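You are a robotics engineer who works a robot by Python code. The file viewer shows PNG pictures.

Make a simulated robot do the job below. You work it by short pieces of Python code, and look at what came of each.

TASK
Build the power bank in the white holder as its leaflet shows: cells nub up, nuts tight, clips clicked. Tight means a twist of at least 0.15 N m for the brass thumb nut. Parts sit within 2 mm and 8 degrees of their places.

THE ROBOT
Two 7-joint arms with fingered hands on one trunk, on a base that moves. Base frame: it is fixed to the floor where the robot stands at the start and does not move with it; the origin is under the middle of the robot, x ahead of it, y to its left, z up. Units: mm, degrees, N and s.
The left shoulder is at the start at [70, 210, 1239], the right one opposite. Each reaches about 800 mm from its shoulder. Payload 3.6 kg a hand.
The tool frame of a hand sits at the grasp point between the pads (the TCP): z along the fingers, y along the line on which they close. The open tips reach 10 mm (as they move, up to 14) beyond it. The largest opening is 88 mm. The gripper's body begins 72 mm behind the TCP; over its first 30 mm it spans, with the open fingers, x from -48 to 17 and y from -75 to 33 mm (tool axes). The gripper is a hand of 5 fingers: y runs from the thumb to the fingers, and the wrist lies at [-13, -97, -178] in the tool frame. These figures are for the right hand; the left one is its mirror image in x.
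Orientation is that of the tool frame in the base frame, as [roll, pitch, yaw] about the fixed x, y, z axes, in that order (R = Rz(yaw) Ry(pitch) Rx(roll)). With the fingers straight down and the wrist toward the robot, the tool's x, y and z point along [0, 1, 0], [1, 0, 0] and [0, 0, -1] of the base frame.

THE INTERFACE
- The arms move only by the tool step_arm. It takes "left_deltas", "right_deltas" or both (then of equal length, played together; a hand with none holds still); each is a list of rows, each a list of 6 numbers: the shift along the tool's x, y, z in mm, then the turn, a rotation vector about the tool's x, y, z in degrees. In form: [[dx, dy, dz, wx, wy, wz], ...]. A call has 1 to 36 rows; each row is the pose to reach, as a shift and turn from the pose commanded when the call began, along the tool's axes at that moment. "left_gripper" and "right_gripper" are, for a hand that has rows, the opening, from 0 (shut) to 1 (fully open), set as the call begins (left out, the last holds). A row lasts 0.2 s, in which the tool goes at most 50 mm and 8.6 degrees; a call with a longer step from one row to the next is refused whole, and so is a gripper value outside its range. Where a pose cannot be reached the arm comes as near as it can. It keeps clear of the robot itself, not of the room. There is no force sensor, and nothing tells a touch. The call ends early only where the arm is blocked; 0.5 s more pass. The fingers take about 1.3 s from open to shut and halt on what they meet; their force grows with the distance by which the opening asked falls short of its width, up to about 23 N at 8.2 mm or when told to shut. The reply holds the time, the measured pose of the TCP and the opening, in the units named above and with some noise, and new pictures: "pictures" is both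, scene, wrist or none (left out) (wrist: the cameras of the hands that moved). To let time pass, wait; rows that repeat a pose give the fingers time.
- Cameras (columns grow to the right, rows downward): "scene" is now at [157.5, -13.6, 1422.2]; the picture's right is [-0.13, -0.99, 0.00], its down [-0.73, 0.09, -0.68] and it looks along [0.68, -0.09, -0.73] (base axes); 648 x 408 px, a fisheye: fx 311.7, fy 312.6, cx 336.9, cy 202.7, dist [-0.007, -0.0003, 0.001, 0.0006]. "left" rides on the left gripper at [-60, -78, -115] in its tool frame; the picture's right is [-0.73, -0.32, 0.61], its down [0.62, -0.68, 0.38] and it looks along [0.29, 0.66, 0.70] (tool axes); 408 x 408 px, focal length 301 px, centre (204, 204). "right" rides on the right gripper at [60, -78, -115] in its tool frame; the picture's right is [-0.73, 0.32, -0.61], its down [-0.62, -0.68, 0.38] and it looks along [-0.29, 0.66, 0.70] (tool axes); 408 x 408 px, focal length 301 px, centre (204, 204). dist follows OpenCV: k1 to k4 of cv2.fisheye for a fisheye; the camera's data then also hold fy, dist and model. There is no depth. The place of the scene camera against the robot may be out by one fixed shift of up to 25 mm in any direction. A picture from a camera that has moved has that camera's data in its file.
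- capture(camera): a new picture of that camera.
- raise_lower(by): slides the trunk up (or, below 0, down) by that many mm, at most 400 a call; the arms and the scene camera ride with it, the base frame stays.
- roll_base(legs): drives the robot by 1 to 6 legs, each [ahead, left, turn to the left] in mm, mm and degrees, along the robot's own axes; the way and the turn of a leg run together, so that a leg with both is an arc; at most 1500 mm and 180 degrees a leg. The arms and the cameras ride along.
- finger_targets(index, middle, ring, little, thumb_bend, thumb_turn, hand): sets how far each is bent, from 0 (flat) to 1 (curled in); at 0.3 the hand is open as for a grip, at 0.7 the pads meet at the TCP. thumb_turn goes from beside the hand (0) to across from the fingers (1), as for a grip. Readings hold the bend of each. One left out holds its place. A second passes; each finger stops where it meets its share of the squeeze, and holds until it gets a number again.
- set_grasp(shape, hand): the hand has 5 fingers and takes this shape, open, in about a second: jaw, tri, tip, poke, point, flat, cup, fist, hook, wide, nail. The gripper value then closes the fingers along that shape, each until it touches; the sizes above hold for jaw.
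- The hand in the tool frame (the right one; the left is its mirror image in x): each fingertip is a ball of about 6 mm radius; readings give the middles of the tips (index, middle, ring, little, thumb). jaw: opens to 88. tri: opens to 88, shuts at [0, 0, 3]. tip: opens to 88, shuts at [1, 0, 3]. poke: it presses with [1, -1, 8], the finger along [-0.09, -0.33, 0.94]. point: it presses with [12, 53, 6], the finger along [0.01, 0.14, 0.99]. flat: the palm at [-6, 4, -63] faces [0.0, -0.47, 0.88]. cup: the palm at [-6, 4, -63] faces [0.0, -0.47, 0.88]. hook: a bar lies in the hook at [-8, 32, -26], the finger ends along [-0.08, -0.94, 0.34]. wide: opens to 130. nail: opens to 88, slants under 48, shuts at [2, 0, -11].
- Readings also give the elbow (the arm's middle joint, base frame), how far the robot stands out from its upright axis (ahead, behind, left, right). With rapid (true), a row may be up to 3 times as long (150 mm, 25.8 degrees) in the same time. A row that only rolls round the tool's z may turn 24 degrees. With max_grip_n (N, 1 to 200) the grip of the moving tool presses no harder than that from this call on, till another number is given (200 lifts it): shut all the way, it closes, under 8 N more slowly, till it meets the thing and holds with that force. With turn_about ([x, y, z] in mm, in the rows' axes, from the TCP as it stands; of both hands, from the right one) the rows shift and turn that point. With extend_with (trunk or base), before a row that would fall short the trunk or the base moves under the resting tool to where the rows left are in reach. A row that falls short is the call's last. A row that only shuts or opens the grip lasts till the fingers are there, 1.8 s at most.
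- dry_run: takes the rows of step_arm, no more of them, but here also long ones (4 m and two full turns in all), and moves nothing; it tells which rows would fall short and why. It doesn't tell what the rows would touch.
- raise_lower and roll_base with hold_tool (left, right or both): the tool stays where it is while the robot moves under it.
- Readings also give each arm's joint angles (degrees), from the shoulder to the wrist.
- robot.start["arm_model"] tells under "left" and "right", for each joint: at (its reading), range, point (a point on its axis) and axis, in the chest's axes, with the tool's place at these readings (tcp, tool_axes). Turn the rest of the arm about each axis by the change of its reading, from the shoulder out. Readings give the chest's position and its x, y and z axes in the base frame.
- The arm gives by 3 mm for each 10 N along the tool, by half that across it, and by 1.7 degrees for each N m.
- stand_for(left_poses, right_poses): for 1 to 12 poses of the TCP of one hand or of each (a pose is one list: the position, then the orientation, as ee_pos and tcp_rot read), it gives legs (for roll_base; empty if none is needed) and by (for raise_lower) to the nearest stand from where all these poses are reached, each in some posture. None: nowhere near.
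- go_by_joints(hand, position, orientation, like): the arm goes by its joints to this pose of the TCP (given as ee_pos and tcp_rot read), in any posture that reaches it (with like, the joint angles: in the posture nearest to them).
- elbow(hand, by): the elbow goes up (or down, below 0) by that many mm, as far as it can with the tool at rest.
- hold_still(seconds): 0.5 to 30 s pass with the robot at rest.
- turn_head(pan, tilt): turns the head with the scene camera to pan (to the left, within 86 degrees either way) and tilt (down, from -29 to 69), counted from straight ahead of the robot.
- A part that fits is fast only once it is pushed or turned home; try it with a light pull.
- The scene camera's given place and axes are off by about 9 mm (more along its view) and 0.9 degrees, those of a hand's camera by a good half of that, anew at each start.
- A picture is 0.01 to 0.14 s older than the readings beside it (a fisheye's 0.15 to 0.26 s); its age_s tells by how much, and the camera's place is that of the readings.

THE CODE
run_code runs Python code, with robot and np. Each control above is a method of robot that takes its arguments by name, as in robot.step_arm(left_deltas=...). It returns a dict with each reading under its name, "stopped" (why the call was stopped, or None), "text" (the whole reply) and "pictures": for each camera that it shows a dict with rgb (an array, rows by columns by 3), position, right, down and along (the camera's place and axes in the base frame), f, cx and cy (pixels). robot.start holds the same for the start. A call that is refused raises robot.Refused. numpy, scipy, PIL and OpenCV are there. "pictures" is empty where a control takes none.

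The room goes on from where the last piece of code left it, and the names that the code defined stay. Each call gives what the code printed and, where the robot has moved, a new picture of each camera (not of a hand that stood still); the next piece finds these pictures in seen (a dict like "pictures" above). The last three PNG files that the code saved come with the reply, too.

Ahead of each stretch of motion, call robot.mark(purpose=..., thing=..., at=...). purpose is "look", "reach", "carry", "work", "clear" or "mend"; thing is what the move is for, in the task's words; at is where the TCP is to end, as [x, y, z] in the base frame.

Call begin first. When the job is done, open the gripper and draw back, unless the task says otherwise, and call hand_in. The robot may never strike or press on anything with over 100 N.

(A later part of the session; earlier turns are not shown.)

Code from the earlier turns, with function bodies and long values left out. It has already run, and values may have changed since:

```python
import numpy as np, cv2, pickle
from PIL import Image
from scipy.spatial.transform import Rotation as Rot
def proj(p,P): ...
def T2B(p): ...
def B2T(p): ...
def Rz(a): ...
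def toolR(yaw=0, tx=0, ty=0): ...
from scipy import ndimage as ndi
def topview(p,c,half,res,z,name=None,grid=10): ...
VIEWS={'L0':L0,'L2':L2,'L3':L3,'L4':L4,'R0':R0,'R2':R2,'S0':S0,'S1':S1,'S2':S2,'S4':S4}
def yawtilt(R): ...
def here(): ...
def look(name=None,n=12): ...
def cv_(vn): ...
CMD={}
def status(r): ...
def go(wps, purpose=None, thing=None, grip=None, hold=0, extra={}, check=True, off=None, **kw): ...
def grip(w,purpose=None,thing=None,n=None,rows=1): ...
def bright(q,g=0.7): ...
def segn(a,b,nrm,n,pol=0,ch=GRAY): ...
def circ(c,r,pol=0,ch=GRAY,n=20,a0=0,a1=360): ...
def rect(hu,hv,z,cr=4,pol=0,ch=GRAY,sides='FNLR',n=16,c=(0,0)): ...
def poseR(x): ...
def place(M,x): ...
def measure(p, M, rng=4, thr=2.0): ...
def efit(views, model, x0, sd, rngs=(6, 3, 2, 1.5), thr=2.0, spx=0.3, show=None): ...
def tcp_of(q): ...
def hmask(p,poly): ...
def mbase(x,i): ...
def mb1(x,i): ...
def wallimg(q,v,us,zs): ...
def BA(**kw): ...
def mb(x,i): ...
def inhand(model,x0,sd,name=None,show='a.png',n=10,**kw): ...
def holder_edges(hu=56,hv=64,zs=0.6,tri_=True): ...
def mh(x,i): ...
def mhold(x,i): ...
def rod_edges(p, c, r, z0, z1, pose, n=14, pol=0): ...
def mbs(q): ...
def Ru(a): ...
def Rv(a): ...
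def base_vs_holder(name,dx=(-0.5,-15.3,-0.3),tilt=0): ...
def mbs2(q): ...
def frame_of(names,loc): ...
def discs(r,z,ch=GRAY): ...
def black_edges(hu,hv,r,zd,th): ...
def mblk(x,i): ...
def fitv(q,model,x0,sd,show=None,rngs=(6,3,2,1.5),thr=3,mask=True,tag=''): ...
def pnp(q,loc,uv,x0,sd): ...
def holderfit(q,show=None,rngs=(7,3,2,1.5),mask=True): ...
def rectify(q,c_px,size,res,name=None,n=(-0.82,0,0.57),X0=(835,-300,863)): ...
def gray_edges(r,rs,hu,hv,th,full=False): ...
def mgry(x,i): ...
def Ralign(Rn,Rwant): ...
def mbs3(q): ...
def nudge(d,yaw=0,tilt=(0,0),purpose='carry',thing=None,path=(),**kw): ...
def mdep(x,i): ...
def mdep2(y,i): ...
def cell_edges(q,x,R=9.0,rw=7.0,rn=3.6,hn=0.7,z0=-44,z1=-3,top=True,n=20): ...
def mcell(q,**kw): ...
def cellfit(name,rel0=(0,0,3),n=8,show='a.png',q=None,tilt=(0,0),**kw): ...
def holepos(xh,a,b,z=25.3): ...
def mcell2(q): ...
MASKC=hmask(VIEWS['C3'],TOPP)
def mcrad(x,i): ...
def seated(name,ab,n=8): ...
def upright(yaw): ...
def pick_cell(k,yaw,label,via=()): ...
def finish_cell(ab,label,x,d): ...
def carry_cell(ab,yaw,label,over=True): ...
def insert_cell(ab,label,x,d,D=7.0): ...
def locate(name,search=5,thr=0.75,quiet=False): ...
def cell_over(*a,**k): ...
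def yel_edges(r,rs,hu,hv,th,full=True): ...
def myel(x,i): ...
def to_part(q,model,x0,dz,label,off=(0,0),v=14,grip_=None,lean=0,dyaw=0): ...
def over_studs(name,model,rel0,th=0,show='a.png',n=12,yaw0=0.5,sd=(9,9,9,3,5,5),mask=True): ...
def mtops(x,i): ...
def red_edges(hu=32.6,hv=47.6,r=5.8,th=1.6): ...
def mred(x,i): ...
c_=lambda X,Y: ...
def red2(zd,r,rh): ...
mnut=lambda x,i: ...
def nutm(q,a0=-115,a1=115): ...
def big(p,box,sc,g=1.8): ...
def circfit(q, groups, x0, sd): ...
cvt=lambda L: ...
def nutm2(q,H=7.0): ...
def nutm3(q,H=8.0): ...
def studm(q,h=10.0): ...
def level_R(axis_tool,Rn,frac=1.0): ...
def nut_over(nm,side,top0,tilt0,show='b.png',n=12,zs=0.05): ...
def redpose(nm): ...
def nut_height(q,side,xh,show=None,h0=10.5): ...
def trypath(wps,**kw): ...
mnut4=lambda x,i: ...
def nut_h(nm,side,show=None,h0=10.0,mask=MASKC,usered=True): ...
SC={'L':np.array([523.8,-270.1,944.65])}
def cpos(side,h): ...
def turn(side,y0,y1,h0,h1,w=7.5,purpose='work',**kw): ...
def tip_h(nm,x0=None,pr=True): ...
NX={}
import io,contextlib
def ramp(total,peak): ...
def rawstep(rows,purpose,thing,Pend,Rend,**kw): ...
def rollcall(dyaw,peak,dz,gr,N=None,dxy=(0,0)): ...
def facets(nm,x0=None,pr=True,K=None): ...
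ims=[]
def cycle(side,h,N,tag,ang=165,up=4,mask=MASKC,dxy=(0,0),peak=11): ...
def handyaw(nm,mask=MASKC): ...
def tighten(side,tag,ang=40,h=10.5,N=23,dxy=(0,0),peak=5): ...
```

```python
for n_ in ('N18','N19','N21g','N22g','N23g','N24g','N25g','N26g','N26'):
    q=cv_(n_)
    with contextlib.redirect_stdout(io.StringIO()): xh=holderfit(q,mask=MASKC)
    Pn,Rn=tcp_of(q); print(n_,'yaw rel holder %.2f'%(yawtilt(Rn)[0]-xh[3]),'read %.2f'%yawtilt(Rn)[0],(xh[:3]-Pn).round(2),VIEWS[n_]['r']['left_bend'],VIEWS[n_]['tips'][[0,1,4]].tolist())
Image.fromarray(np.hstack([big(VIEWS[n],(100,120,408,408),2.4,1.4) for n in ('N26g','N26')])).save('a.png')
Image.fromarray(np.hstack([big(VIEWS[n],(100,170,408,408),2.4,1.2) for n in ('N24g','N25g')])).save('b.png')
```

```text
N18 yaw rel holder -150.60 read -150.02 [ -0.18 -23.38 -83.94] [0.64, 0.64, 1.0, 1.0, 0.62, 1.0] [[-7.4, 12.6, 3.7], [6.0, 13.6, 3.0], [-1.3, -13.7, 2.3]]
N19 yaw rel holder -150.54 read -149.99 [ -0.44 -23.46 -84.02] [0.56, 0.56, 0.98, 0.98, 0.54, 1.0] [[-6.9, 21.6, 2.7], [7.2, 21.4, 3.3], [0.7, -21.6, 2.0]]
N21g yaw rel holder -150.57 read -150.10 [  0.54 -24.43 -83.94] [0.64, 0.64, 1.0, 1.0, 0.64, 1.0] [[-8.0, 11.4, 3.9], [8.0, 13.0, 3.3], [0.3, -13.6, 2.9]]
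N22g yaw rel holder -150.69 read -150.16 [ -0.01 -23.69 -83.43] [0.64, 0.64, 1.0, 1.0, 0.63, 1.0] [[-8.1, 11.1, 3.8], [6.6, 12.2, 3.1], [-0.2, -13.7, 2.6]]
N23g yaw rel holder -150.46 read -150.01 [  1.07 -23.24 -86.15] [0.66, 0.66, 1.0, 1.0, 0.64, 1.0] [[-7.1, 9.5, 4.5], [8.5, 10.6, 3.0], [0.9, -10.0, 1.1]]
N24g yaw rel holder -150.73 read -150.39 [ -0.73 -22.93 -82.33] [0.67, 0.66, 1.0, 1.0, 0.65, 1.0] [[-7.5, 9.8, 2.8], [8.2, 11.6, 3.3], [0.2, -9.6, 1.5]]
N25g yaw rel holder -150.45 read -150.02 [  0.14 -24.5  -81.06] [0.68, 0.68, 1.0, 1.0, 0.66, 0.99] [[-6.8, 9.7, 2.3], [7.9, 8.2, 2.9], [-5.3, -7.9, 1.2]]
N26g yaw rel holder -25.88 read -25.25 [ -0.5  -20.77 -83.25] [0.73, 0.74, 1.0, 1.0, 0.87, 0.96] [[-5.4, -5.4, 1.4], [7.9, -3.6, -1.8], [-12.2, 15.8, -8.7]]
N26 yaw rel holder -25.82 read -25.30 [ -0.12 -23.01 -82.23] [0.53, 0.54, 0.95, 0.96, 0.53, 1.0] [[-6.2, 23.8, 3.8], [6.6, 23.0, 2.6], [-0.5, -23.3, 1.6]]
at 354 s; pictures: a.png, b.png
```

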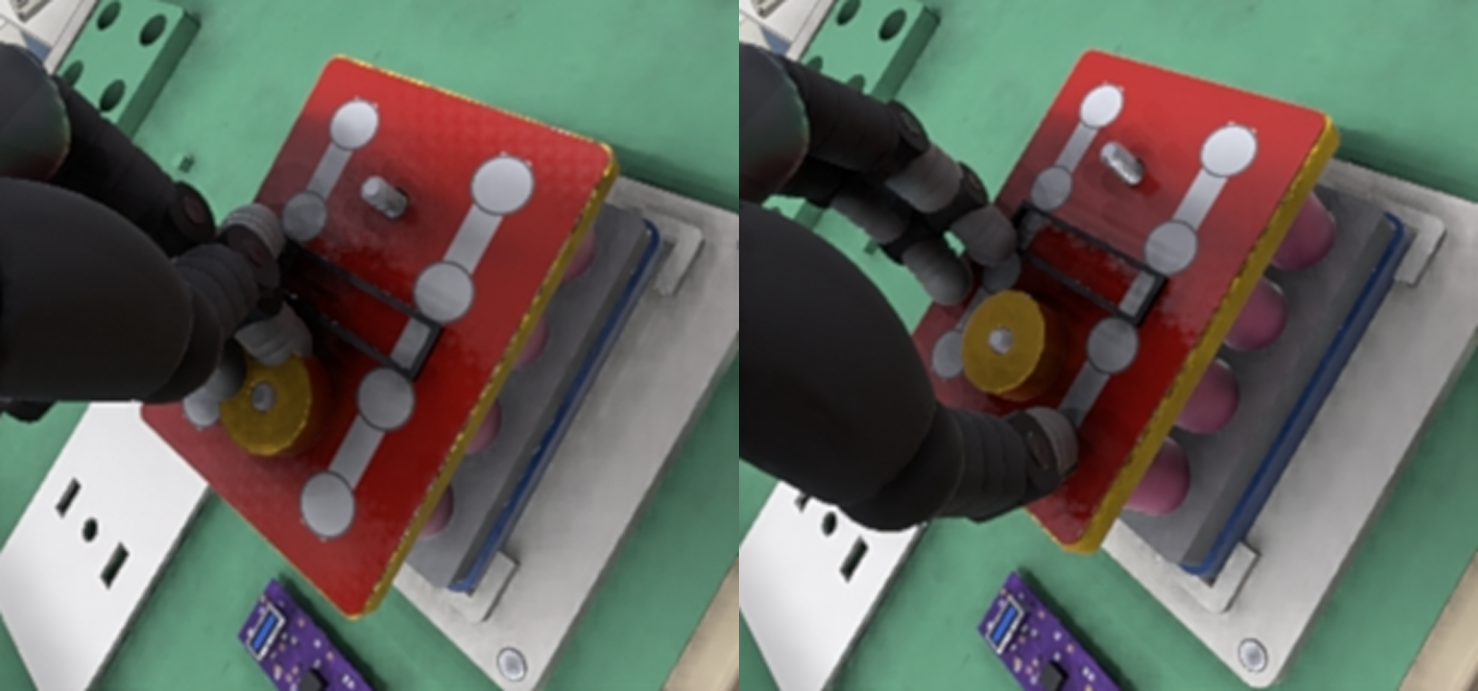

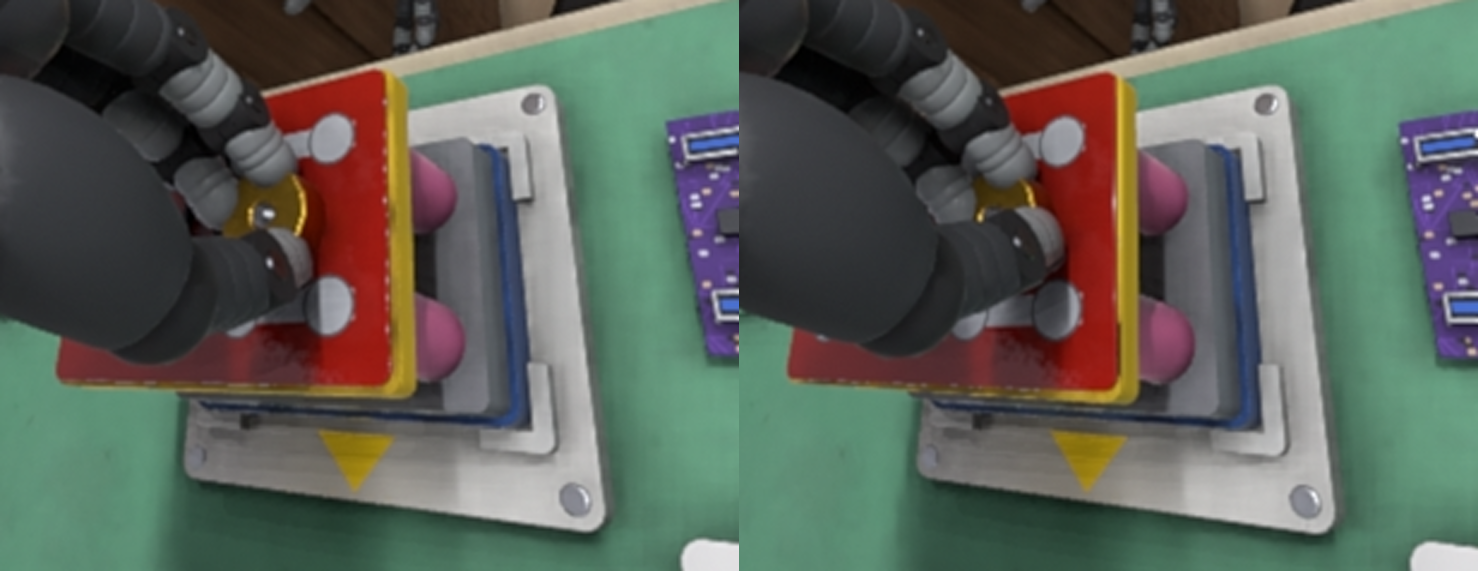

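```python
def leanR(yaw,al=-3.0): return toolR(yaw)@Rot.from_rotvec([np.radians(al),0,0]).as_matrix()
SC['L']=np.array([523.2,-269.9,944.35])
def cposl(side,h,R): return cpos(side,h)-B2T(R@np.array([0,0,2.7]))*[1,1,0]
P0=CMD['P']+CMD['off']
go([(P0+[0,0,3.5],CMD['R'],3),(cposl('L',14,leanR(-5)),leanR(-5)),(cposl('L',12.5,leanR(15)),leanR(15)),(cposl('L',9.9,leanR(15)),leanR(15),2)],'mend','brass thumb nut',w=7,grip=30,hold=1)
look('N27',12); NX['N27'],S,q=nut_h('N27','L',h0=9); tip_h('N27'); facets('N27',K=14); print(handyaw('N27'))
Pn,Rn=tcp_of(q); print('nut in tool',Rn.T@T2B(NX['N27'][:3]-Pn),'TCP over plate',Pn[2]-S[2], VIEWS['N27']['tips'][[0,1,4]].tolist())
Image.fromarray(big(q,(150,190,290,330),6,1.6)).save('a.png')
```

```text
t=356.2 TCP [520.3, -269.8, 953.3] yaw/tilt [14.99, -0.28, -2.9]  err [-2.8, 0.1, -1.0] rot [-0.3, 0.02, -0.03] open 29.3 q [135, 5, -130, 126, 88, -73, 147] 
holder pose [521.89, -292.48, 870.46, 0.48] n 67/74 mad 0.11 sd [0.03, 0.04, 0.11] | rel TCP [1.63, -22.65, -82.84] hand yaw [14.99, -0.28, -2.9]
red pose [521.36, -292.24, 941.5, 0.44, -0.06, -0.4] n 64/64 mad 0.10 sd [0.11, 0.05, 0.19] | rel TCP [1.11, -22.41, -11.8] hand yaw [14.99, -0.28, -2.9]
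nut pose [521.34, -269.78, 950.29, 0.0, 0.0, 0.0] n 48/48 mad 0.16 sd [0.09, 0.1, 0.15] | rel TCP [1.09, 0.05, -3.0] hand yaw [14.99, -0.28, -2.9]
   nut top - plate [ 0.35 -0.24  8.82]  S_cmd [ 523.8  -269.65  942.43]
N27 stud tip over nut top 1.48 (across 0.15) n 48
N27 best k 14 amp 0.080 corner phase 22.9
(np.float64(14.509544567839217), np.float64(14.98937499932361), array([  1.63, -22.65, -82.84]))
nut in tool [-0.21945136  0.91226213  3.05544194] TCP over plate 11.822707049490987 [[-7.1, 21.6, 3.0], [7.7, 21.5, 3.9], [0.2, -21.5, 2.3]]
at 356 s; pictures: scene, left, a.png
```

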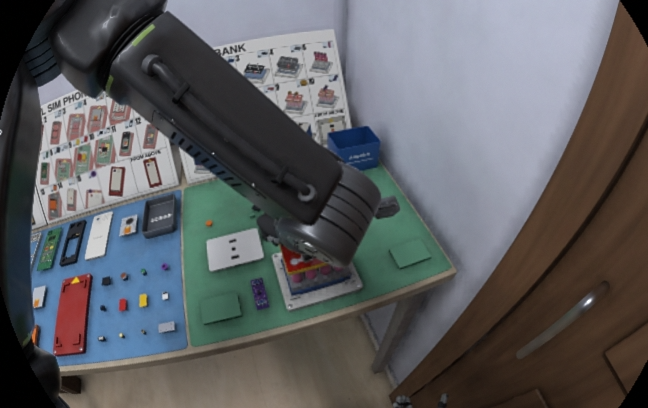

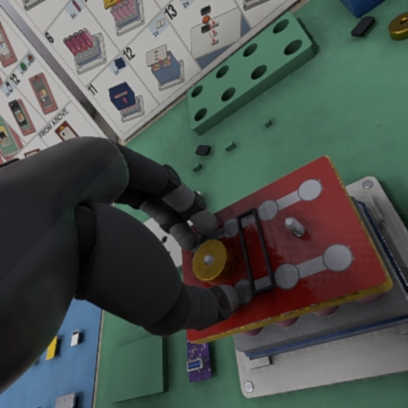

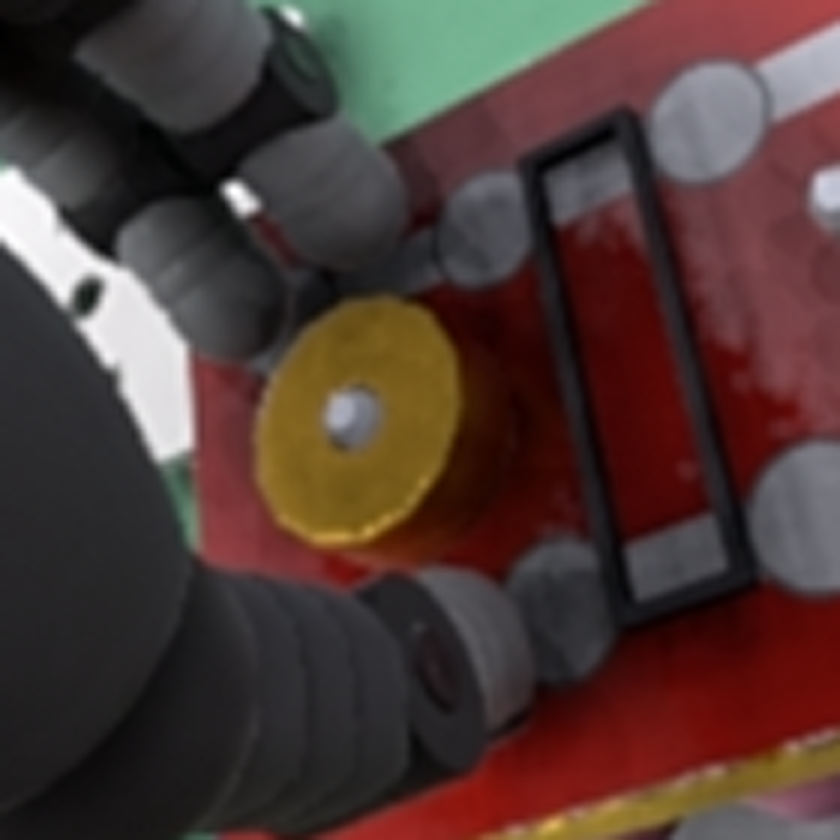

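```python
def handyaw(nm,mask=MASKC):
    q=cv_(nm)
    with contextlib.redirect_stdout(io.StringIO()): xh=holderfit(q,mask=mask)
    Pn,Rn=tcp_of(q); return round(float(yawtilt(Rn)[0]-xh[3]),3),round(float(yawtilt(Rn)[0]),2),(xh[:3]-Pn).round(2).tolist()
nudge([0.5,0.2,1.0],purpose='work',thing='brass thumb nut',grip=0,hold=4,extra={'max_grip_n':14})
look('N28',8); print(handyaw('N28'),VIEWS['N28']['tips'][[0,1,4]].tolist())
Image.fromarray(big(VIEWS['N28'],(150,190,290,330),6,1.6)).save('a.png')
```

```text
t=357.9 TCP [522.2, -266.7, 952.9] yaw/tilt [14.94, -0.13, -3.15]  err [-1.3, 3.0, -2.3] rot [-0.09, -0.18, -0.07] open 12.6 q [135, 5, -130, 126, 87, -73, 147] 
(14.43, 14.94, [0.17, -23.45, -81.7]) [[-6.9, 9.6, 2.6], [8.0, 10.0, 3.6], [1.9, -11.3, 0.8]]
at 358 s; pictures: scene, left, a.png
```

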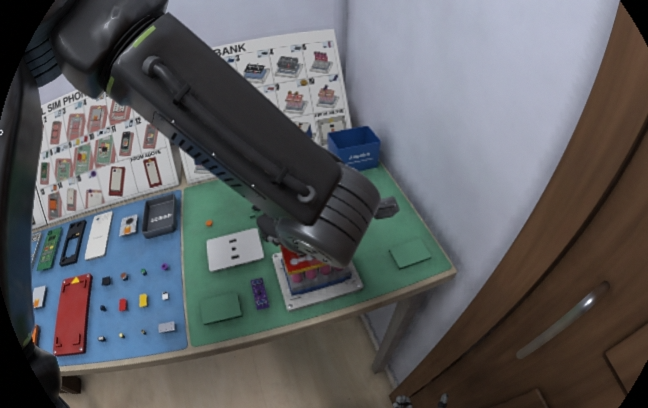

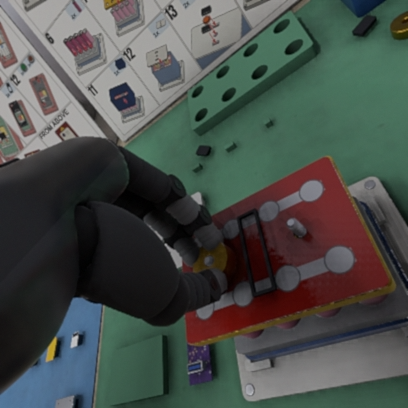

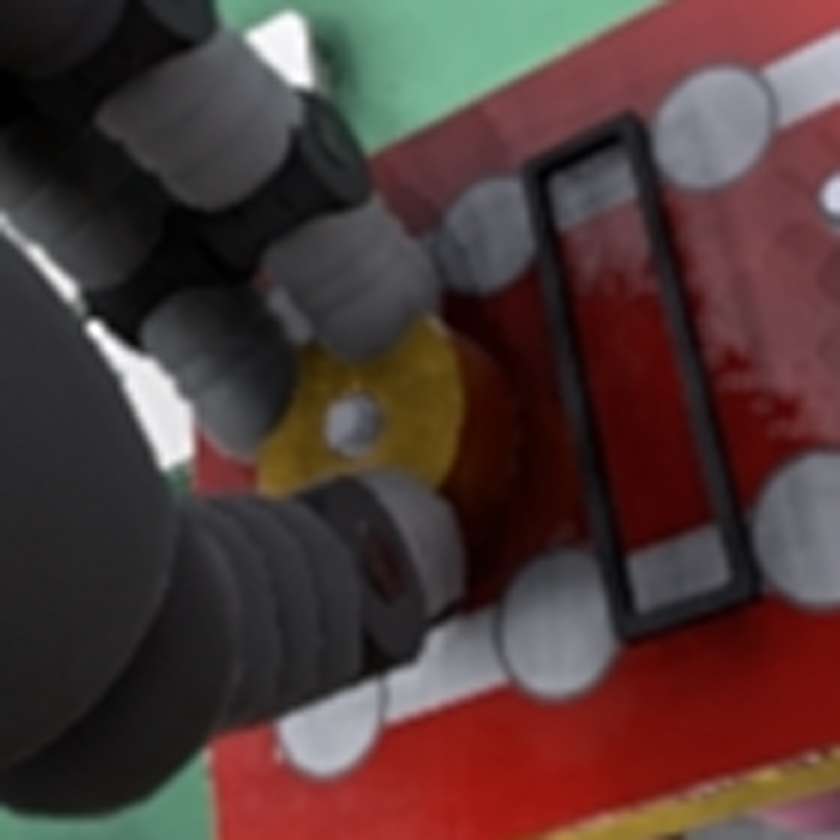

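```python
def twist(a,tag,w=4,ctr=(0,0,2.7)):
    P0=CMD['P']+CMD['off']; R0=CMD['R']; C=P0+B2T(R0@np.array(ctr)); R=Rz(-a)@R0
    go([(C-B2T(R@np.array(ctr)),R)],'work','brass thumb nut',w=w)
    look(tag,5); h=handyaw(tag); print(tag,'give %.2f'%(h[0]+0.5-yawtilt(CMD['R'])[0]),h,VIEWS[tag]['tips'][[0,1,4]].tolist(),VIEWS[tag]['r']['left_bend'])
print('give before %.2f'%(14.43+0.5-yawtilt(CMD['R'])[0]))
twist(12,'N29')
Image.fromarray(np.hstack([big(VIEWS[n],(170,205,265,315),6,1.6) for n in ('N28','N29')])).save('a.png')
```

```text
give before -0.07
t=359.3 TCP [523.4, -266.0, 952.1] yaw/tilt [2.91, -0.21, -3.33]  err [-0.1, 3.7, -3.1] rot [-0.19, -0.34, -0.1] open 9.2 q [135, 8, -131, 130, 78, -69, 142] 
N29 give 0.00 (2.504, 2.91, [-0.37, -24.07, -81.96]) [[-7.0, 8.4, 3.2], [8.3, 8.9, 2.7], [4.3, -9.9, 1.3]] [0.69, 0.67, 1.0, 1.0, 0.64, 1.0]
at 359 s; pictures: scene, left, a.png
```

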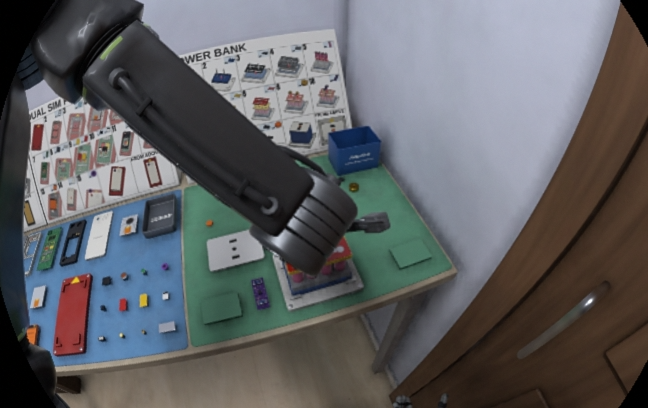

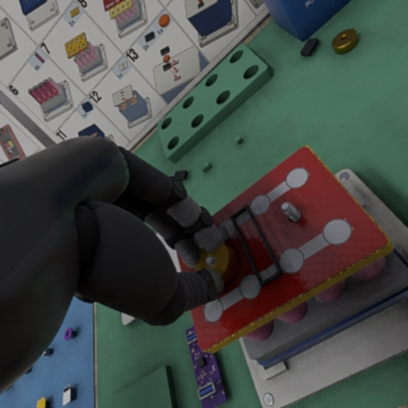

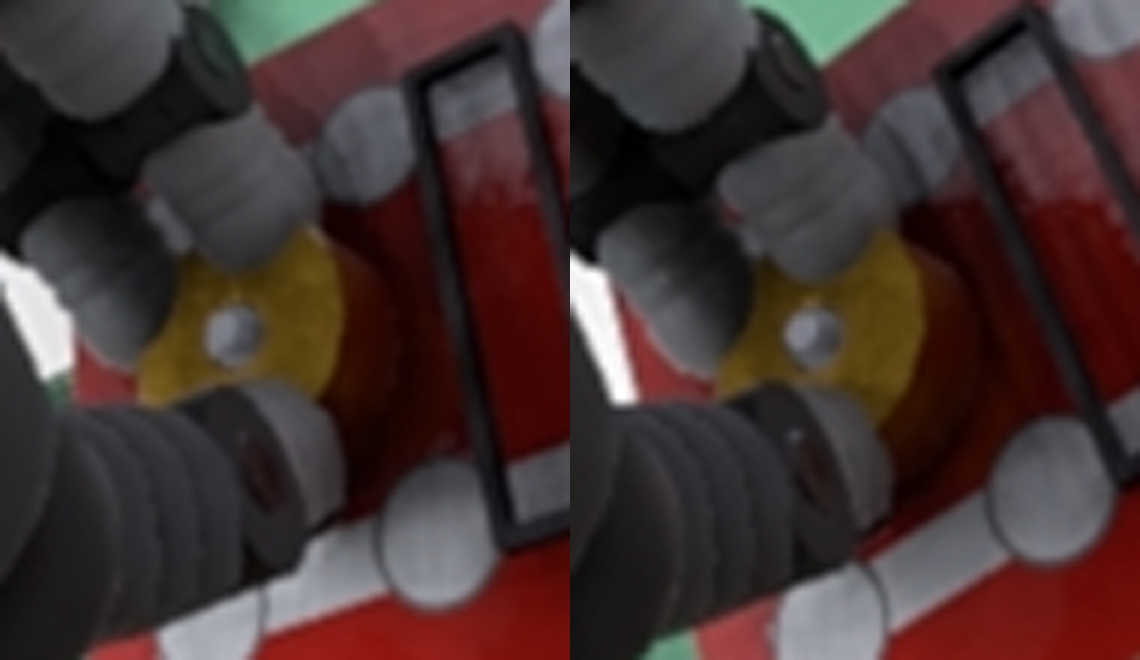

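```python
grip(30,'work','brass thumb nut')
look('N30',12); print(handyaw('N30')); NX['N30'],S,q=nut_h('N30','L',h0=9); tip_h('N30'); facets('N30',K=14)
Image.fromarray(big(q,(150,190,290,330),6,1.6)).save('a.png')
```

```text
t=360.8 TCP [521.9, -268.5, 954.0] yaw/tilt [2.91, -0.25, -3.21]  err [-1.6, 1.3, -1.3] rot [-0.24, -0.22, -0.1] open 31.2 q [136, 8, -131, 130, 79, -69, 142] 
   tips [-6.6, 20.3, 3.0] [0.4, -22.7, 1.9] bend [0.57, 0.56, 0.95, 0.97, 0.55, 1.0]
(2.456, 2.91, [-0.22, -23.07, -82.87])
holder pose [521.72, -291.52, 871.11, 0.45] n 66/72 mad 0.08 sd [0.03, 0.04, 0.11] | rel TCP [-0.22, -23.07, -82.87] hand yaw [2.91, -0.25, -3.21]
red pose [521.03, -291.26, 942.29, 0.52, -0.03, -0.39] n 63/65 mad 0.10 sd [0.13, 0.04, 0.2] | rel TCP [-0.9, -22.81, -11.69] hand yaw [2.91, -0.25, -3.21]
nut pose [520.96, -268.86, 951.05, 0.0, 0.0, 0.0] n 48/48 mad 0.14 sd [0.11, 0.09, 0.15] | rel TCP [-0.98, -0.4, -2.94] hand yaw [2.91, -0.25, -3.21]
   nut top - plate [ 0.33 -0.29  8.77]  S_cmd [ 522.25 -269.82  943.54]
N30 stud tip over nut top 1.32 (across -0.08) n 48
N30 best k 14 amp 0.062 corner phase 9.7
at 361 s; pictures: scene, left, a.png
```

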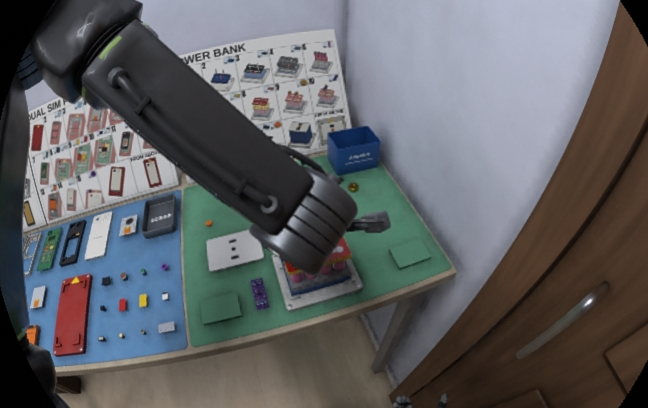

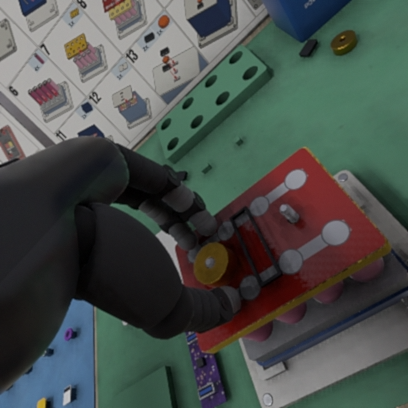

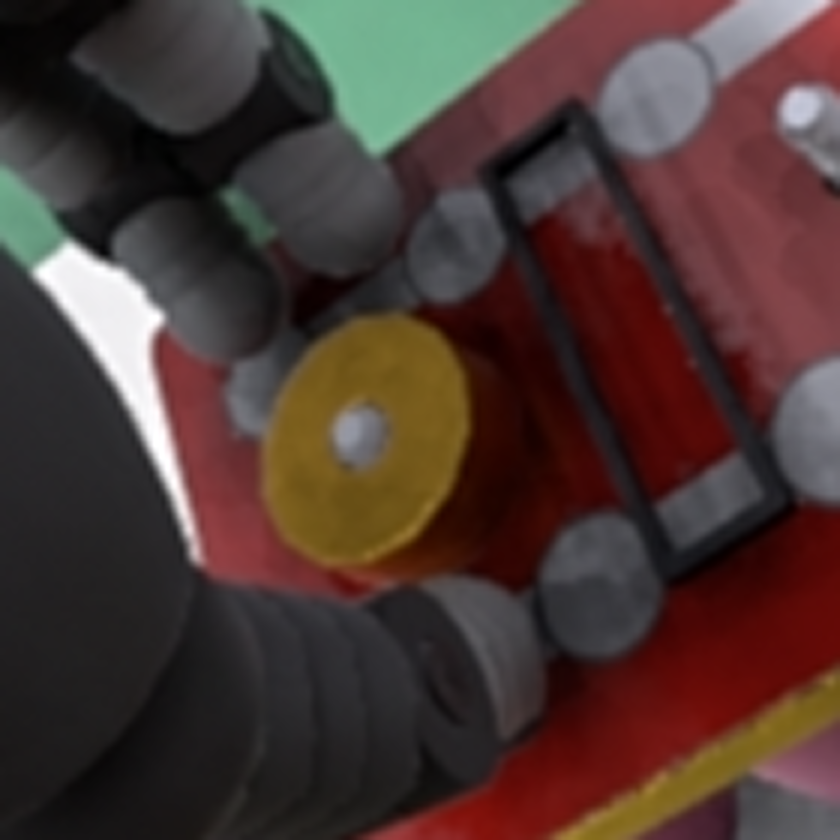

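```python
SC['L']=np.array([523.0,-270.0,944.4]); NT=np.array([-0.7,-0.7,0.])
def npos(side,h,yaw): R=toolR(yaw); return cpos(side,h)-B2T(R@NT)
go([(cpos('L',16.5),toolR(10))],'mend','brass thumb nut',v=4,w=4)
r=robot.set_grasp(shape='nail',hand='left'); status(r)
go([(npos('L',15.5,15),toolR(15),0.25),(npos('L',4,15),toolR(15),6),(npos('L',-1.6,15),toolR(15),3)],'reach','brass thumb nut',grip=31,hold=1)
look('N31',12); NX['N31'],S,q=nut_h('N31','L',h0=8.8); print(handyaw('N31'))
Pn,Rn=tcp_of(q); print('nut in tool',Rn.T@T2B(NX['N31'][:3]-Pn),'TCP over plate',Pn[2]-S[2], VIEWS['N31']['tips'][[0,4]].tolist())
Image.fromarray(big(q,(130,180,290,340),5,1.6)).save('a.png')
```

```text
t=361.9 TCP [521.6, -269.1, 957.5] yaw/tilt [9.87, -0.48, 0.02]  err [-1.4, 0.9, -3.4] rot [-0.47, -0.06, -0.13] open 30.4 q [135, 9, -129, 127, 86, -70, 141] 
t=362.8 TCP [521.5, -269.3, 957.6] yaw/tilt [9.94, -0.53, 0.05]  err [-1.5, 0.7, -3.3] rot [-0.53, -0.04, -0.06] open 87.2 q [135, 9, -129, 127, 86, -70, 141] 
t=365.6 TCP [523.1, -268.1, 940.2] yaw/tilt [14.73, -0.47, -0.21]  err [-0.4, 1.0, -2.6] rot [-0.4, -0.33, -0.28] open 31.4 q [133, 6, -131, 126, 86, -71, 147] 
holder pose [522.9, -291.3, 870.35, 0.45] n 65/72 mad 0.11 sd [0.03, 0.04, 0.1] | rel TCP [-0.21, -23.2, -69.85] hand yaw [14.73, -0.47, -0.21]
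red pose [522.47, -290.86, 941.27, 0.43, -0.07, -0.32] n 55/55 mad 0.12 sd [0.12, 0.05, 0.2] | rel TCP [-0.65, -22.76, 1.07] hand yaw [14.73, -0.47, -0.21]
nut pose [522.53, -268.23, 949.86, 0.0, 0.0, 0.0] n 48/48 mad 0.21 sd [0.09, 0.1, 0.15] | rel TCP [-0.59, -0.13, 9.66] hand yaw [14.73, -0.47, -0.21]
   nut top - plate [ 0.43 -0.06  8.62]  S_cmd [ 522.47 -269.21  943.84]
(14.28, 14.73, [-0.21, -23.2, -69.85])
nut in tool [-0.05204215 -0.56880722 -9.65818327] TCP over plate -1.0381080144408088 [[-0.3, 21.4, -9.6], [-0.6, -22.7, -12.2]]
at 366 s; pictures: scene, left, a.png
```

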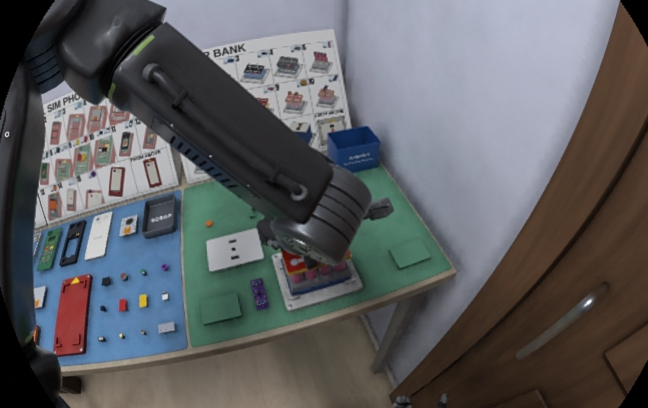

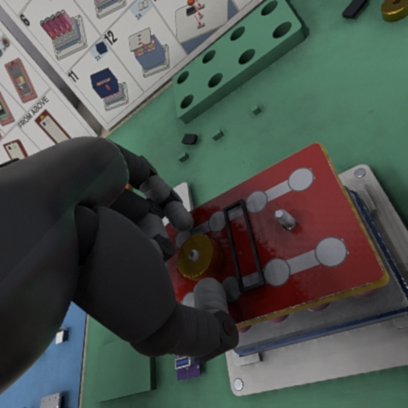

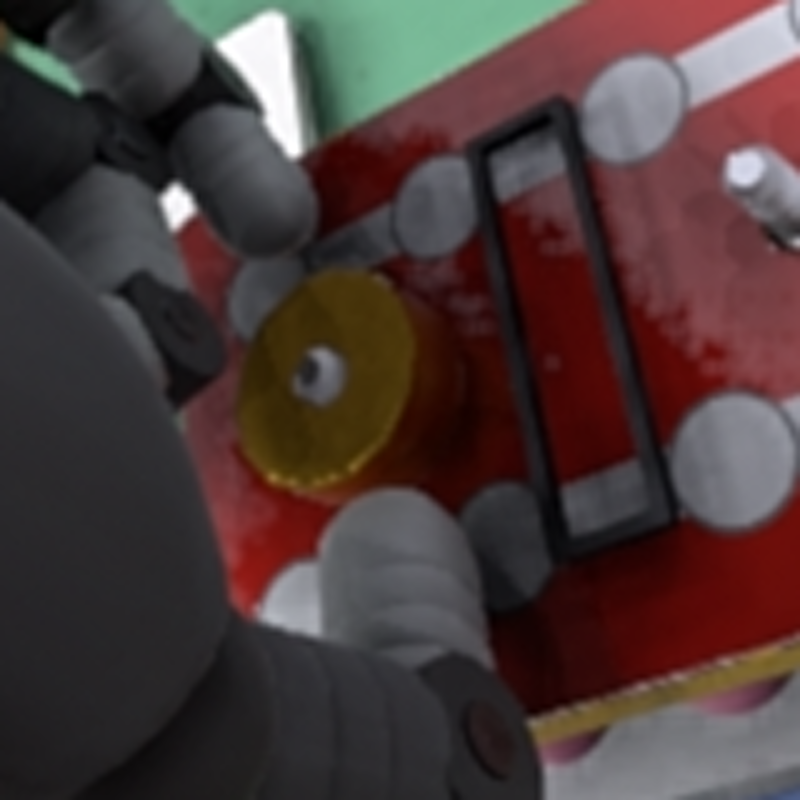

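```python
facets('N31',K=14)
nudge([-0.1,0.3,-1.1],purpose='work',thing='brass thumb nut',grip=9,hold=4,extra={'max_grip_n':14})
look('N32',6); print(handyaw('N32'),VIEWS['N32']['tips'][[0,4]].tolist())
Image.fromarray(np.hstack([big(VIEWS[n],(150,200,260,320),6,1.8) for n in ('N31','N32')])).save('a.png')
```

```text
N31 best k 14 amp 0.080 corner phase 9.6
t=367.3 TCP [522.7, -268.0, 939.2] yaw/tilt [14.83, -0.52, -0.2]  err [-0.7, 0.9, -2.5] rot [-0.45, -0.33, -0.17] open 15.9 q [132, 6, -131, 126, 86, -70, 147] 
(14.35, 14.83, [-1.02, -23.27, -68.76]) [[-2.2, 13.8, -9.7], [-1.2, -15.8, -12.2]]
at 367 s; pictures: scene, left, a.png
```

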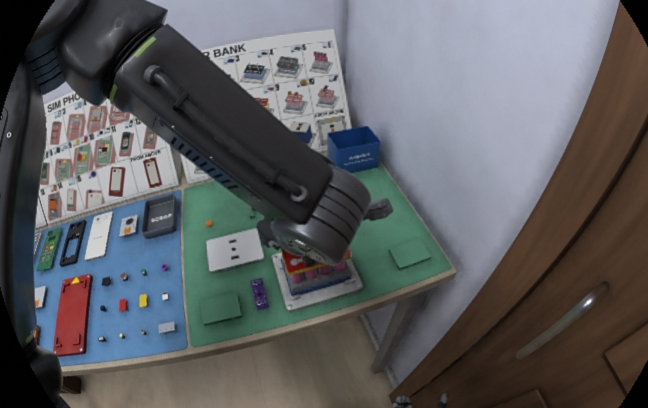

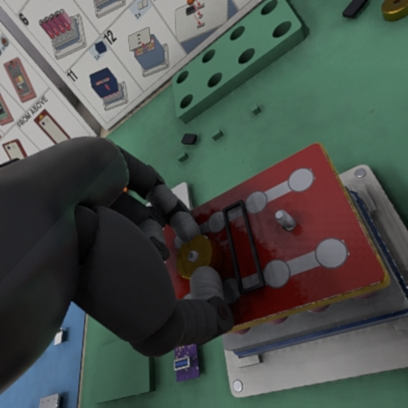

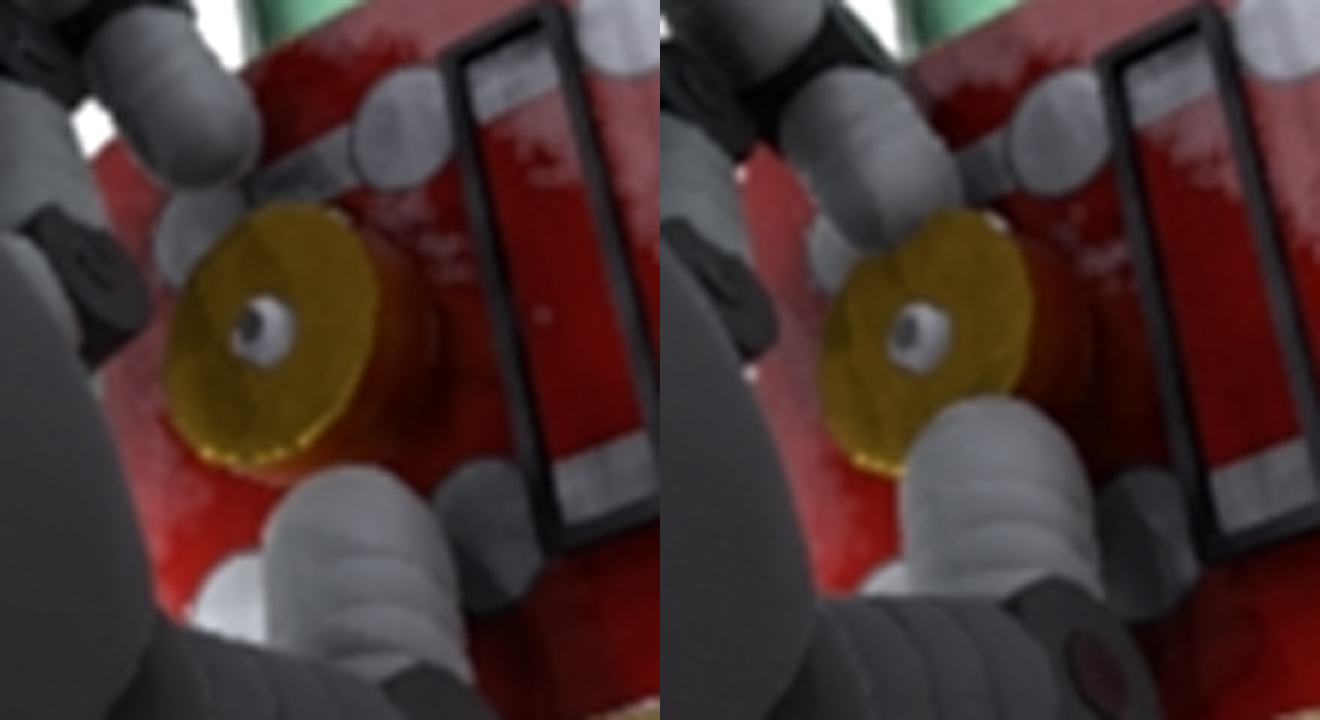

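```python
def stroke(a,tag,w=8.3,ctr=NT,dz=0,dxy=(0,0)):
    P0=CMD['P']+CMD['off']; R0=CMD['R']; C=P0+B2T(R0@np.array(ctr)); n=max(1,int(abs(a)/25)); wps=[]
    for k in range(1,n+1):
        R=Rz(-a*k/n)@R0; wps.append((C+np.r_[dxy,dz]*k/n-B2T(R@np.array(ctr)),R))
    go(wps,'work','brass thumb nut',w=w)
    look(tag,5); h=handyaw(tag); print(tag,'give %.2f'%(h[0]+0.5-yawtilt(CMD['R'])[0]),h,VIEWS[tag]['tips'][[0,4]].tolist())
stroke(165,'N33g',dxy=(0.4,-0.9),dz=-0.2)
grip(32,'work','brass thumb nut'); look('N33',12); print(handyaw('N33')); NX['N33'],S,q=nut_h('N33','L',h0=8.3,usered=False); facets('N33',K=14)
Image.fromarray(np.hstack([big(VIEWS[n],(150,200,260,320),6,1.4) for n in ('N33g','N33')])).save('a.png')
```

```text
t=372.2 TCP [521.6, -270.3, 940.1] yaw/tilt [-150.19, 0.71, -0.05]  err [-1.4, 1.2, -1.4] rot [-0.64, -0.31, -0.19] open 12.5 q [98, 38, -103, 102, 130, -67, -74] 
N33g give -0.17 (-150.671, -150.19, [1.17, -21.33, -68.96]) [[-3.4, 11.0, -9.9], [-4.4, -15.1, -9.9]]
t=373.6 TCP [521.8, -270.9, 938.7] yaw/tilt [-150.33, 0.48, 0.07]  err [-1.3, 0.6, -2.8] rot [-0.38, -0.3, -0.33] open 30.6 q [98, 38, -103, 102, 130, -67, -74] 
   tips [-1.5, 21.3, -10.3] [-2.0, -23.3, -11.0] bend [0.65, 0.94, 0.95, 0.96, 0.47, 1.0]
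(-150.82, -150.33, [0.77, -21.29, -67.76])
holder pose [522.45, -292.17, 870.95, 0.49] n 107/117 mad 0.12 sd [0.03, 0.05, 0.1] | rel TCP [0.77, -21.29, -67.76] hand yaw [-150.33, 0.48, 0.07]
nut pose [522.27, -269.3, 949.53, 0.0, 0.0, 0.0] n 41/48 mad 0.21 sd [0.06, 0.12, 0.15] | rel TCP [0.59, 1.58, 10.82] hand yaw [-150.33, 0.48, 0.07]
   nut top - plate [-0.12  0.17  7.48]  S_cmd [ 523.76 -270.15  944.84]
N33 best k 14 amp 0.074 corner phase 22.2
at 374 s; pictures: scene, left, a.png
```

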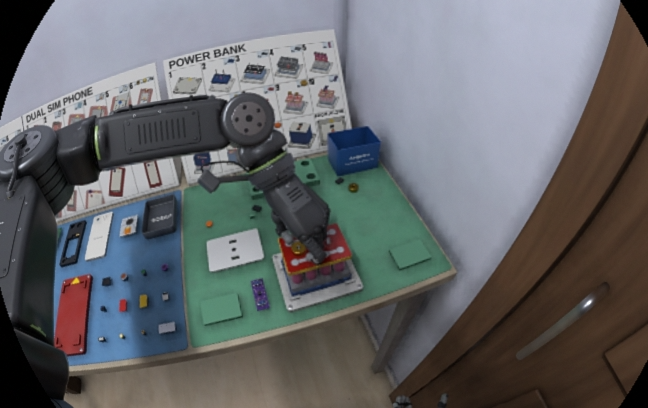

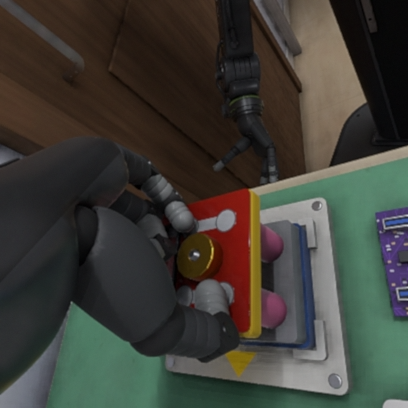

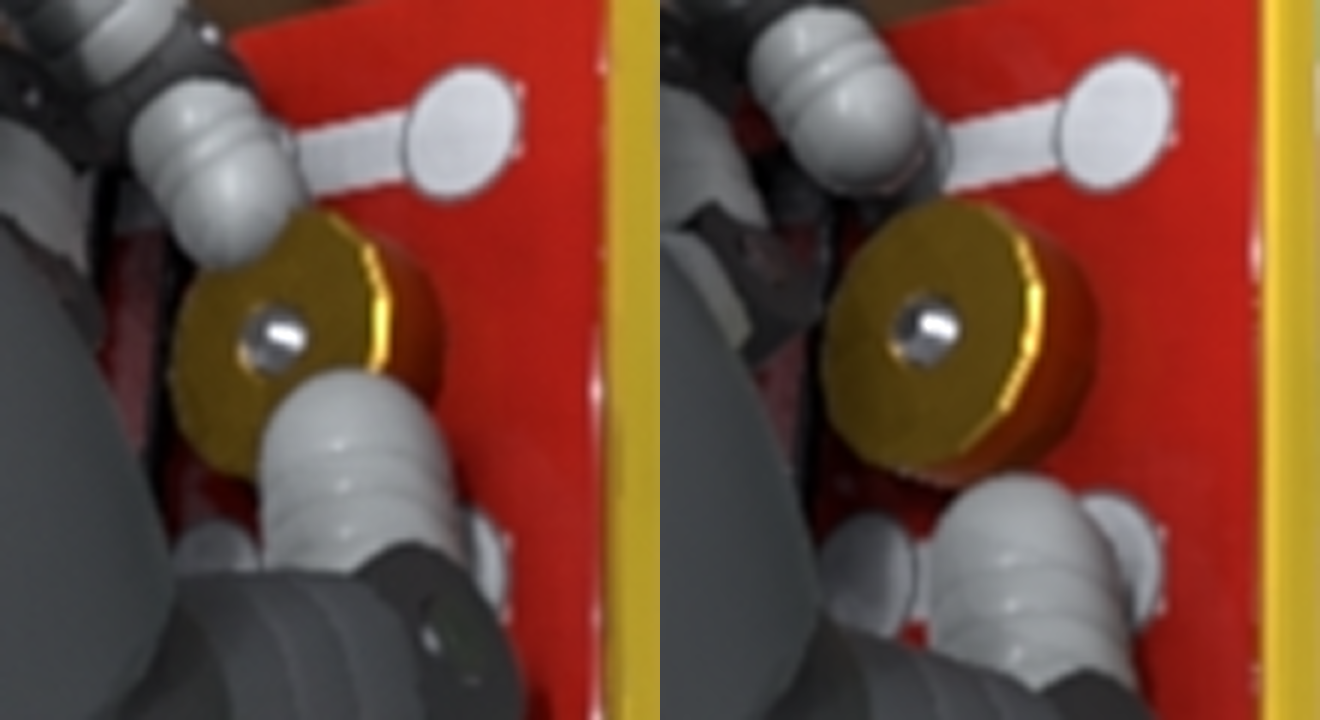

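```python
def windback(side,a,h_up,yaw_end,h,gr=32):
    P0=CMD['P']+CMD['off']; y0=yaw_end-a; n=max(2,int(a/40))
    wps=[(P0+[0,0,h_up],CMD['R'],3)]+[(npos(side,h+h_up,y0+a*k/n),toolR(y0+a*k/n)) for k in range(1,n+1)]+[(npos(side,h,yaw_end),toolR(yaw_end),2.5)]
    return go(wps,'work','brass thumb nut',w=8.4,grip=gr)
SC['L']=np.array([522.7,-269.6,944.1])
windback('L',165,4.5,15,-2.4,gr=None)
look('N34',12); NX['N34'],S,q=nut_h('N34','L',h0=8.3); facets('N34',K=14); print(handyaw('N34'))
Pn,Rn=tcp_of(q); print('nut in tool',Rn.T@T2B(NX['N34'][:3]-Pn),'TCP over plate',Pn[2]-S[2])
```

```text
t=379.1 TCP [522.0, -267.9, 939.2] yaw/tilt [14.77, -0.36, 0.23]  err [-1.2, 0.8, -2.5] rot [-0.41, 0.13, -0.23] open 30.6 q [130, 8, -129, 126, 85, -73, 146] 
holder pose [522.26, -291.86, 870.64, 0.51] n 67/74 mad 0.13 sd [0.03, 0.04, 0.1] | rel TCP [0.29, -23.94, -68.57] hand yaw [14.77, -0.36, 0.23]
red pose [521.77, -292.06, 941.57, 0.34, -0.07, -0.31] n 55/55 mad 0.12 sd [0.11, 0.05, 0.2] | rel TCP [-0.2, -24.15, 2.37] hand yaw [14.77, -0.36, 0.23]
nut pose [521.69, -269.2, 950.32, 0.0, 0.0, 0.0] n 46/48 mad 0.26 sd [0.09, 0.1, 0.15] | rel TCP [-0.29, -1.29, 11.12] hand yaw [14.77, -0.36, 0.23]
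   nut top - plate [0.25 0.16 8.78]  S_cmd [ 522.66 -270.19  944.04]
N34 best k 14 amp 0.061 corner phase 23.4
(14.252, 14.77, [0.29, -23.94, -68.57])
nut in tool [ -1.24624991  -0.65235041 -11.10535596] TCP over plate -2.338099125787039
at 379 s; pictures: scene, left
```

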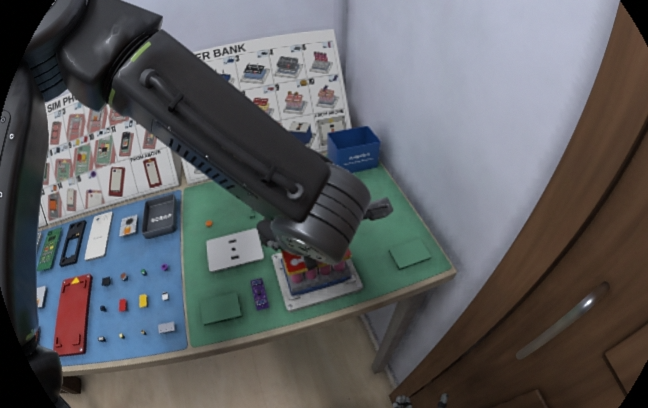

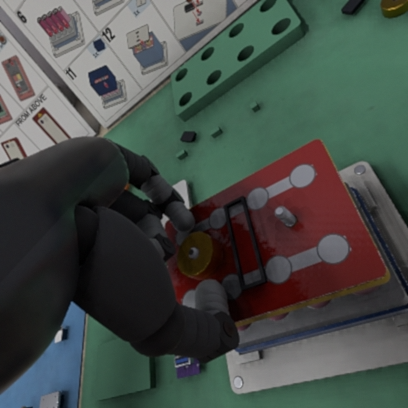

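```python
def rectnut(nm,half=13,res=0.05):
    q=dict(cv_(nm)); q['mask']=None; x,info=efit([q],mnut4,np.r_[NX[nm][:3],0,0,0],[3,3,0,0,0,0],rngs=(4,2,1.5),thr=3)
    g=np.arange(-half,half,res); U,V=np.meshgrid(-g,-g,indexing='ij'); X=np.stack([U+x[0],V+x[1],0*U+x[2]],-1); P=proj(q,T2B(X.reshape(-1,3)))
    im=np.asarray(q['rgb'],float); c=B2T(q['position'])-x[:3]
    return np.stack([ndi.map_coordinates(im[...,k],[P[:,1],P[:,0]],order=3).reshape(U.shape) for k in range(3)],-1),-c[:2]/c[2]
def tipedge(nm):
    im,par=rectnut(nm,6,0.05); n=im.shape[0]; d=par/np.linalg.norm(par); s=np.arange(-5,5,0.05); B=im[...,2]/np.median(im[...,1])
    pr=np.mean([ndi.map_coordinates(B,[n/2-(s*d[0]-o*d[1])/0.05,n/2-(s*d[1]+o*d[0])/0.05],order=1) for o in (-.5,0,.5)],0)
    return s,pr,np.linalg.norm(par),im
ims=[]
for n_ in ('N16','N20','N21','N22','N23','N24','N25','N27','N30','N31','N34'):
    s,pr,pa,im=tipedge(n_); base=np.median(pr[s>4.4]); far=s>0.5; pk=pr[far].max(); i=np.where((pr>(pk+base)/2))[0].max(); j=np.where((pr>(pr[s<0].max()+base)/2))[0].min()
    print(n_,'far edge %.2f near edge %.2f parallax %.2f -> tip %.2f'%(s[i],s[j],pa,(s[i]-1.75)/pa)); ims.append(cv2.resize(im,(140,140))*1.8)
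Image.fromarray(np.clip(np.hstack(ims),0,255).astype(np.uint8)).save('a.png')
```

```text
N16 far edge 1.45 near edge -1.60 parallax 0.74 -> tip -0.40
N20 far edge 1.75 near edge -1.50 parallax 0.82 -> tip -0.00
N21 far edge 2.10 near edge -1.45 parallax 0.81 -> tip 0.43
N22 far edge 2.30 near edge -1.75 parallax 0.81 -> tip 0.68
N23 far edge 2.80 near edge -1.45 parallax 0.81 -> tip 1.30
N24 far edge 2.90 near edge -1.65 parallax 0.79 -> tip 1.45
N25 far edge 3.40 near edge -2.25 parallax 0.81 -> tip 2.04
N27 far edge 3.60 near edge -2.20 parallax 0.90 -> tip 2.06
N30 far edge 3.60 near edge -2.00 parallax 0.89 -> tip 2.07
N31 far edge 1.20 near edge -2.60 parallax 0.92 -> tip -0.60
N34 far edge 1.20 near edge -2.35 parallax 0.91 -> tip -0.60
at 379 s; pictures: a.png
```

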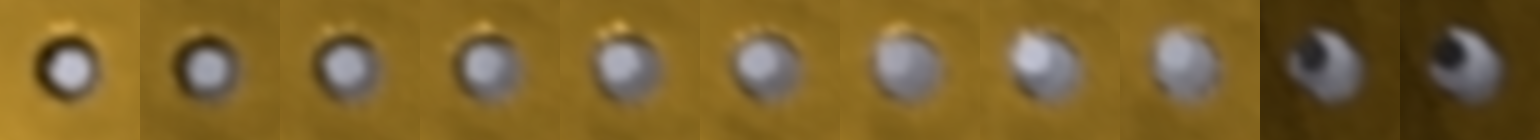

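```python
nudge([0,0,-0.3],purpose='work',thing='brass thumb nut',grip=9,hold=4,extra={'max_grip_n':16})
stroke(55,'N35g',ctr=(-1.2,-0.7,0))
grip(32,'work','brass thumb nut'); look('N35',12); print(handyaw('N35')); NX['N35'],S,q=nut_h('N35','L',h0=8.3); facets('N35',K=14)
Image.fromarray(np.hstack([big(VIEWS[n],(150,200,260,320),6,1.4) for n in ('N35g','N35')])).save('a.png')
```

```text
t=381.0 TCP [523.7, -267.5, 939.4] yaw/tilt [14.65, -0.35, 0.13]  err [0.5, 1.3, -2.0] rot [-0.37, 0.04, -0.35] open 17.0 q [130, 8, -129, 126, 85, -73, 146] 
t=383.2 TCP [524.1, -267.1, 939.1] yaw/tilt [-40.09, 0.06, -0.46]  err [0.0, 2.5, -2.3] rot [-0.25, -0.39, -0.09] open 15.6 q [125, 32, -128, 136, 54, -55, 100] 
N35g give 0.01 (-40.489, -40.09, [-0.85, -23.38, -68.38]) [[-2.3, 12.7, -11.4], [-3.9, -15.0, -11.3]]
t=385.3 TCP [522.4, -268.1, 938.1] yaw/tilt [-40.03, -0.19, -0.32]  err [-1.7, 1.5, -3.3] rot [-0.35, -0.12, -0.03] open 31.5 q [125, 32, -128, 136, 54, -56, 101] 
   tips [-1.5, 22.3, -9.4] [-1.2, -23.1, -12.1] bend [0.65, 0.93, 0.95, 0.96, 0.46, 1.0]
(-40.467, -40.02, [-0.16, -23.51, -67.67])
holder pose [522.9, -291.94, 870.75, 0.45] n 84/94 mad 0.09 sd [0.03, 0.04, 0.09] | rel TCP [-0.16, -23.51, -67.67] hand yaw [-40.02, -0.16, -0.39]
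red pose [522.18, -292.6, 941.88, -0.06, -0.05, -0.21] n 61/61 mad 0.09 sd [0.16, 0.1, 0.21] | rel TCP [-0.87, -24.18, 3.45] hand yaw [-40.02, -0.16, -0.39]
nut pose [522.13, -269.23, 950.08, 0.0, 0.0, 0.0] n 40/48 mad 0.26 sd [0.13, 0.04, 0.15] | rel TCP [-0.92, -0.8, 11.65] hand yaw [-40.02, -0.16, -0.39]
   nut top - plate [0.13 0.67 8.22]  S_cmd [ 523.08 -271.09  944.83]
N35 best k 11 amp 0.061 corner phase 19.3
at 387 s; pictures: scene, left, a.png
```

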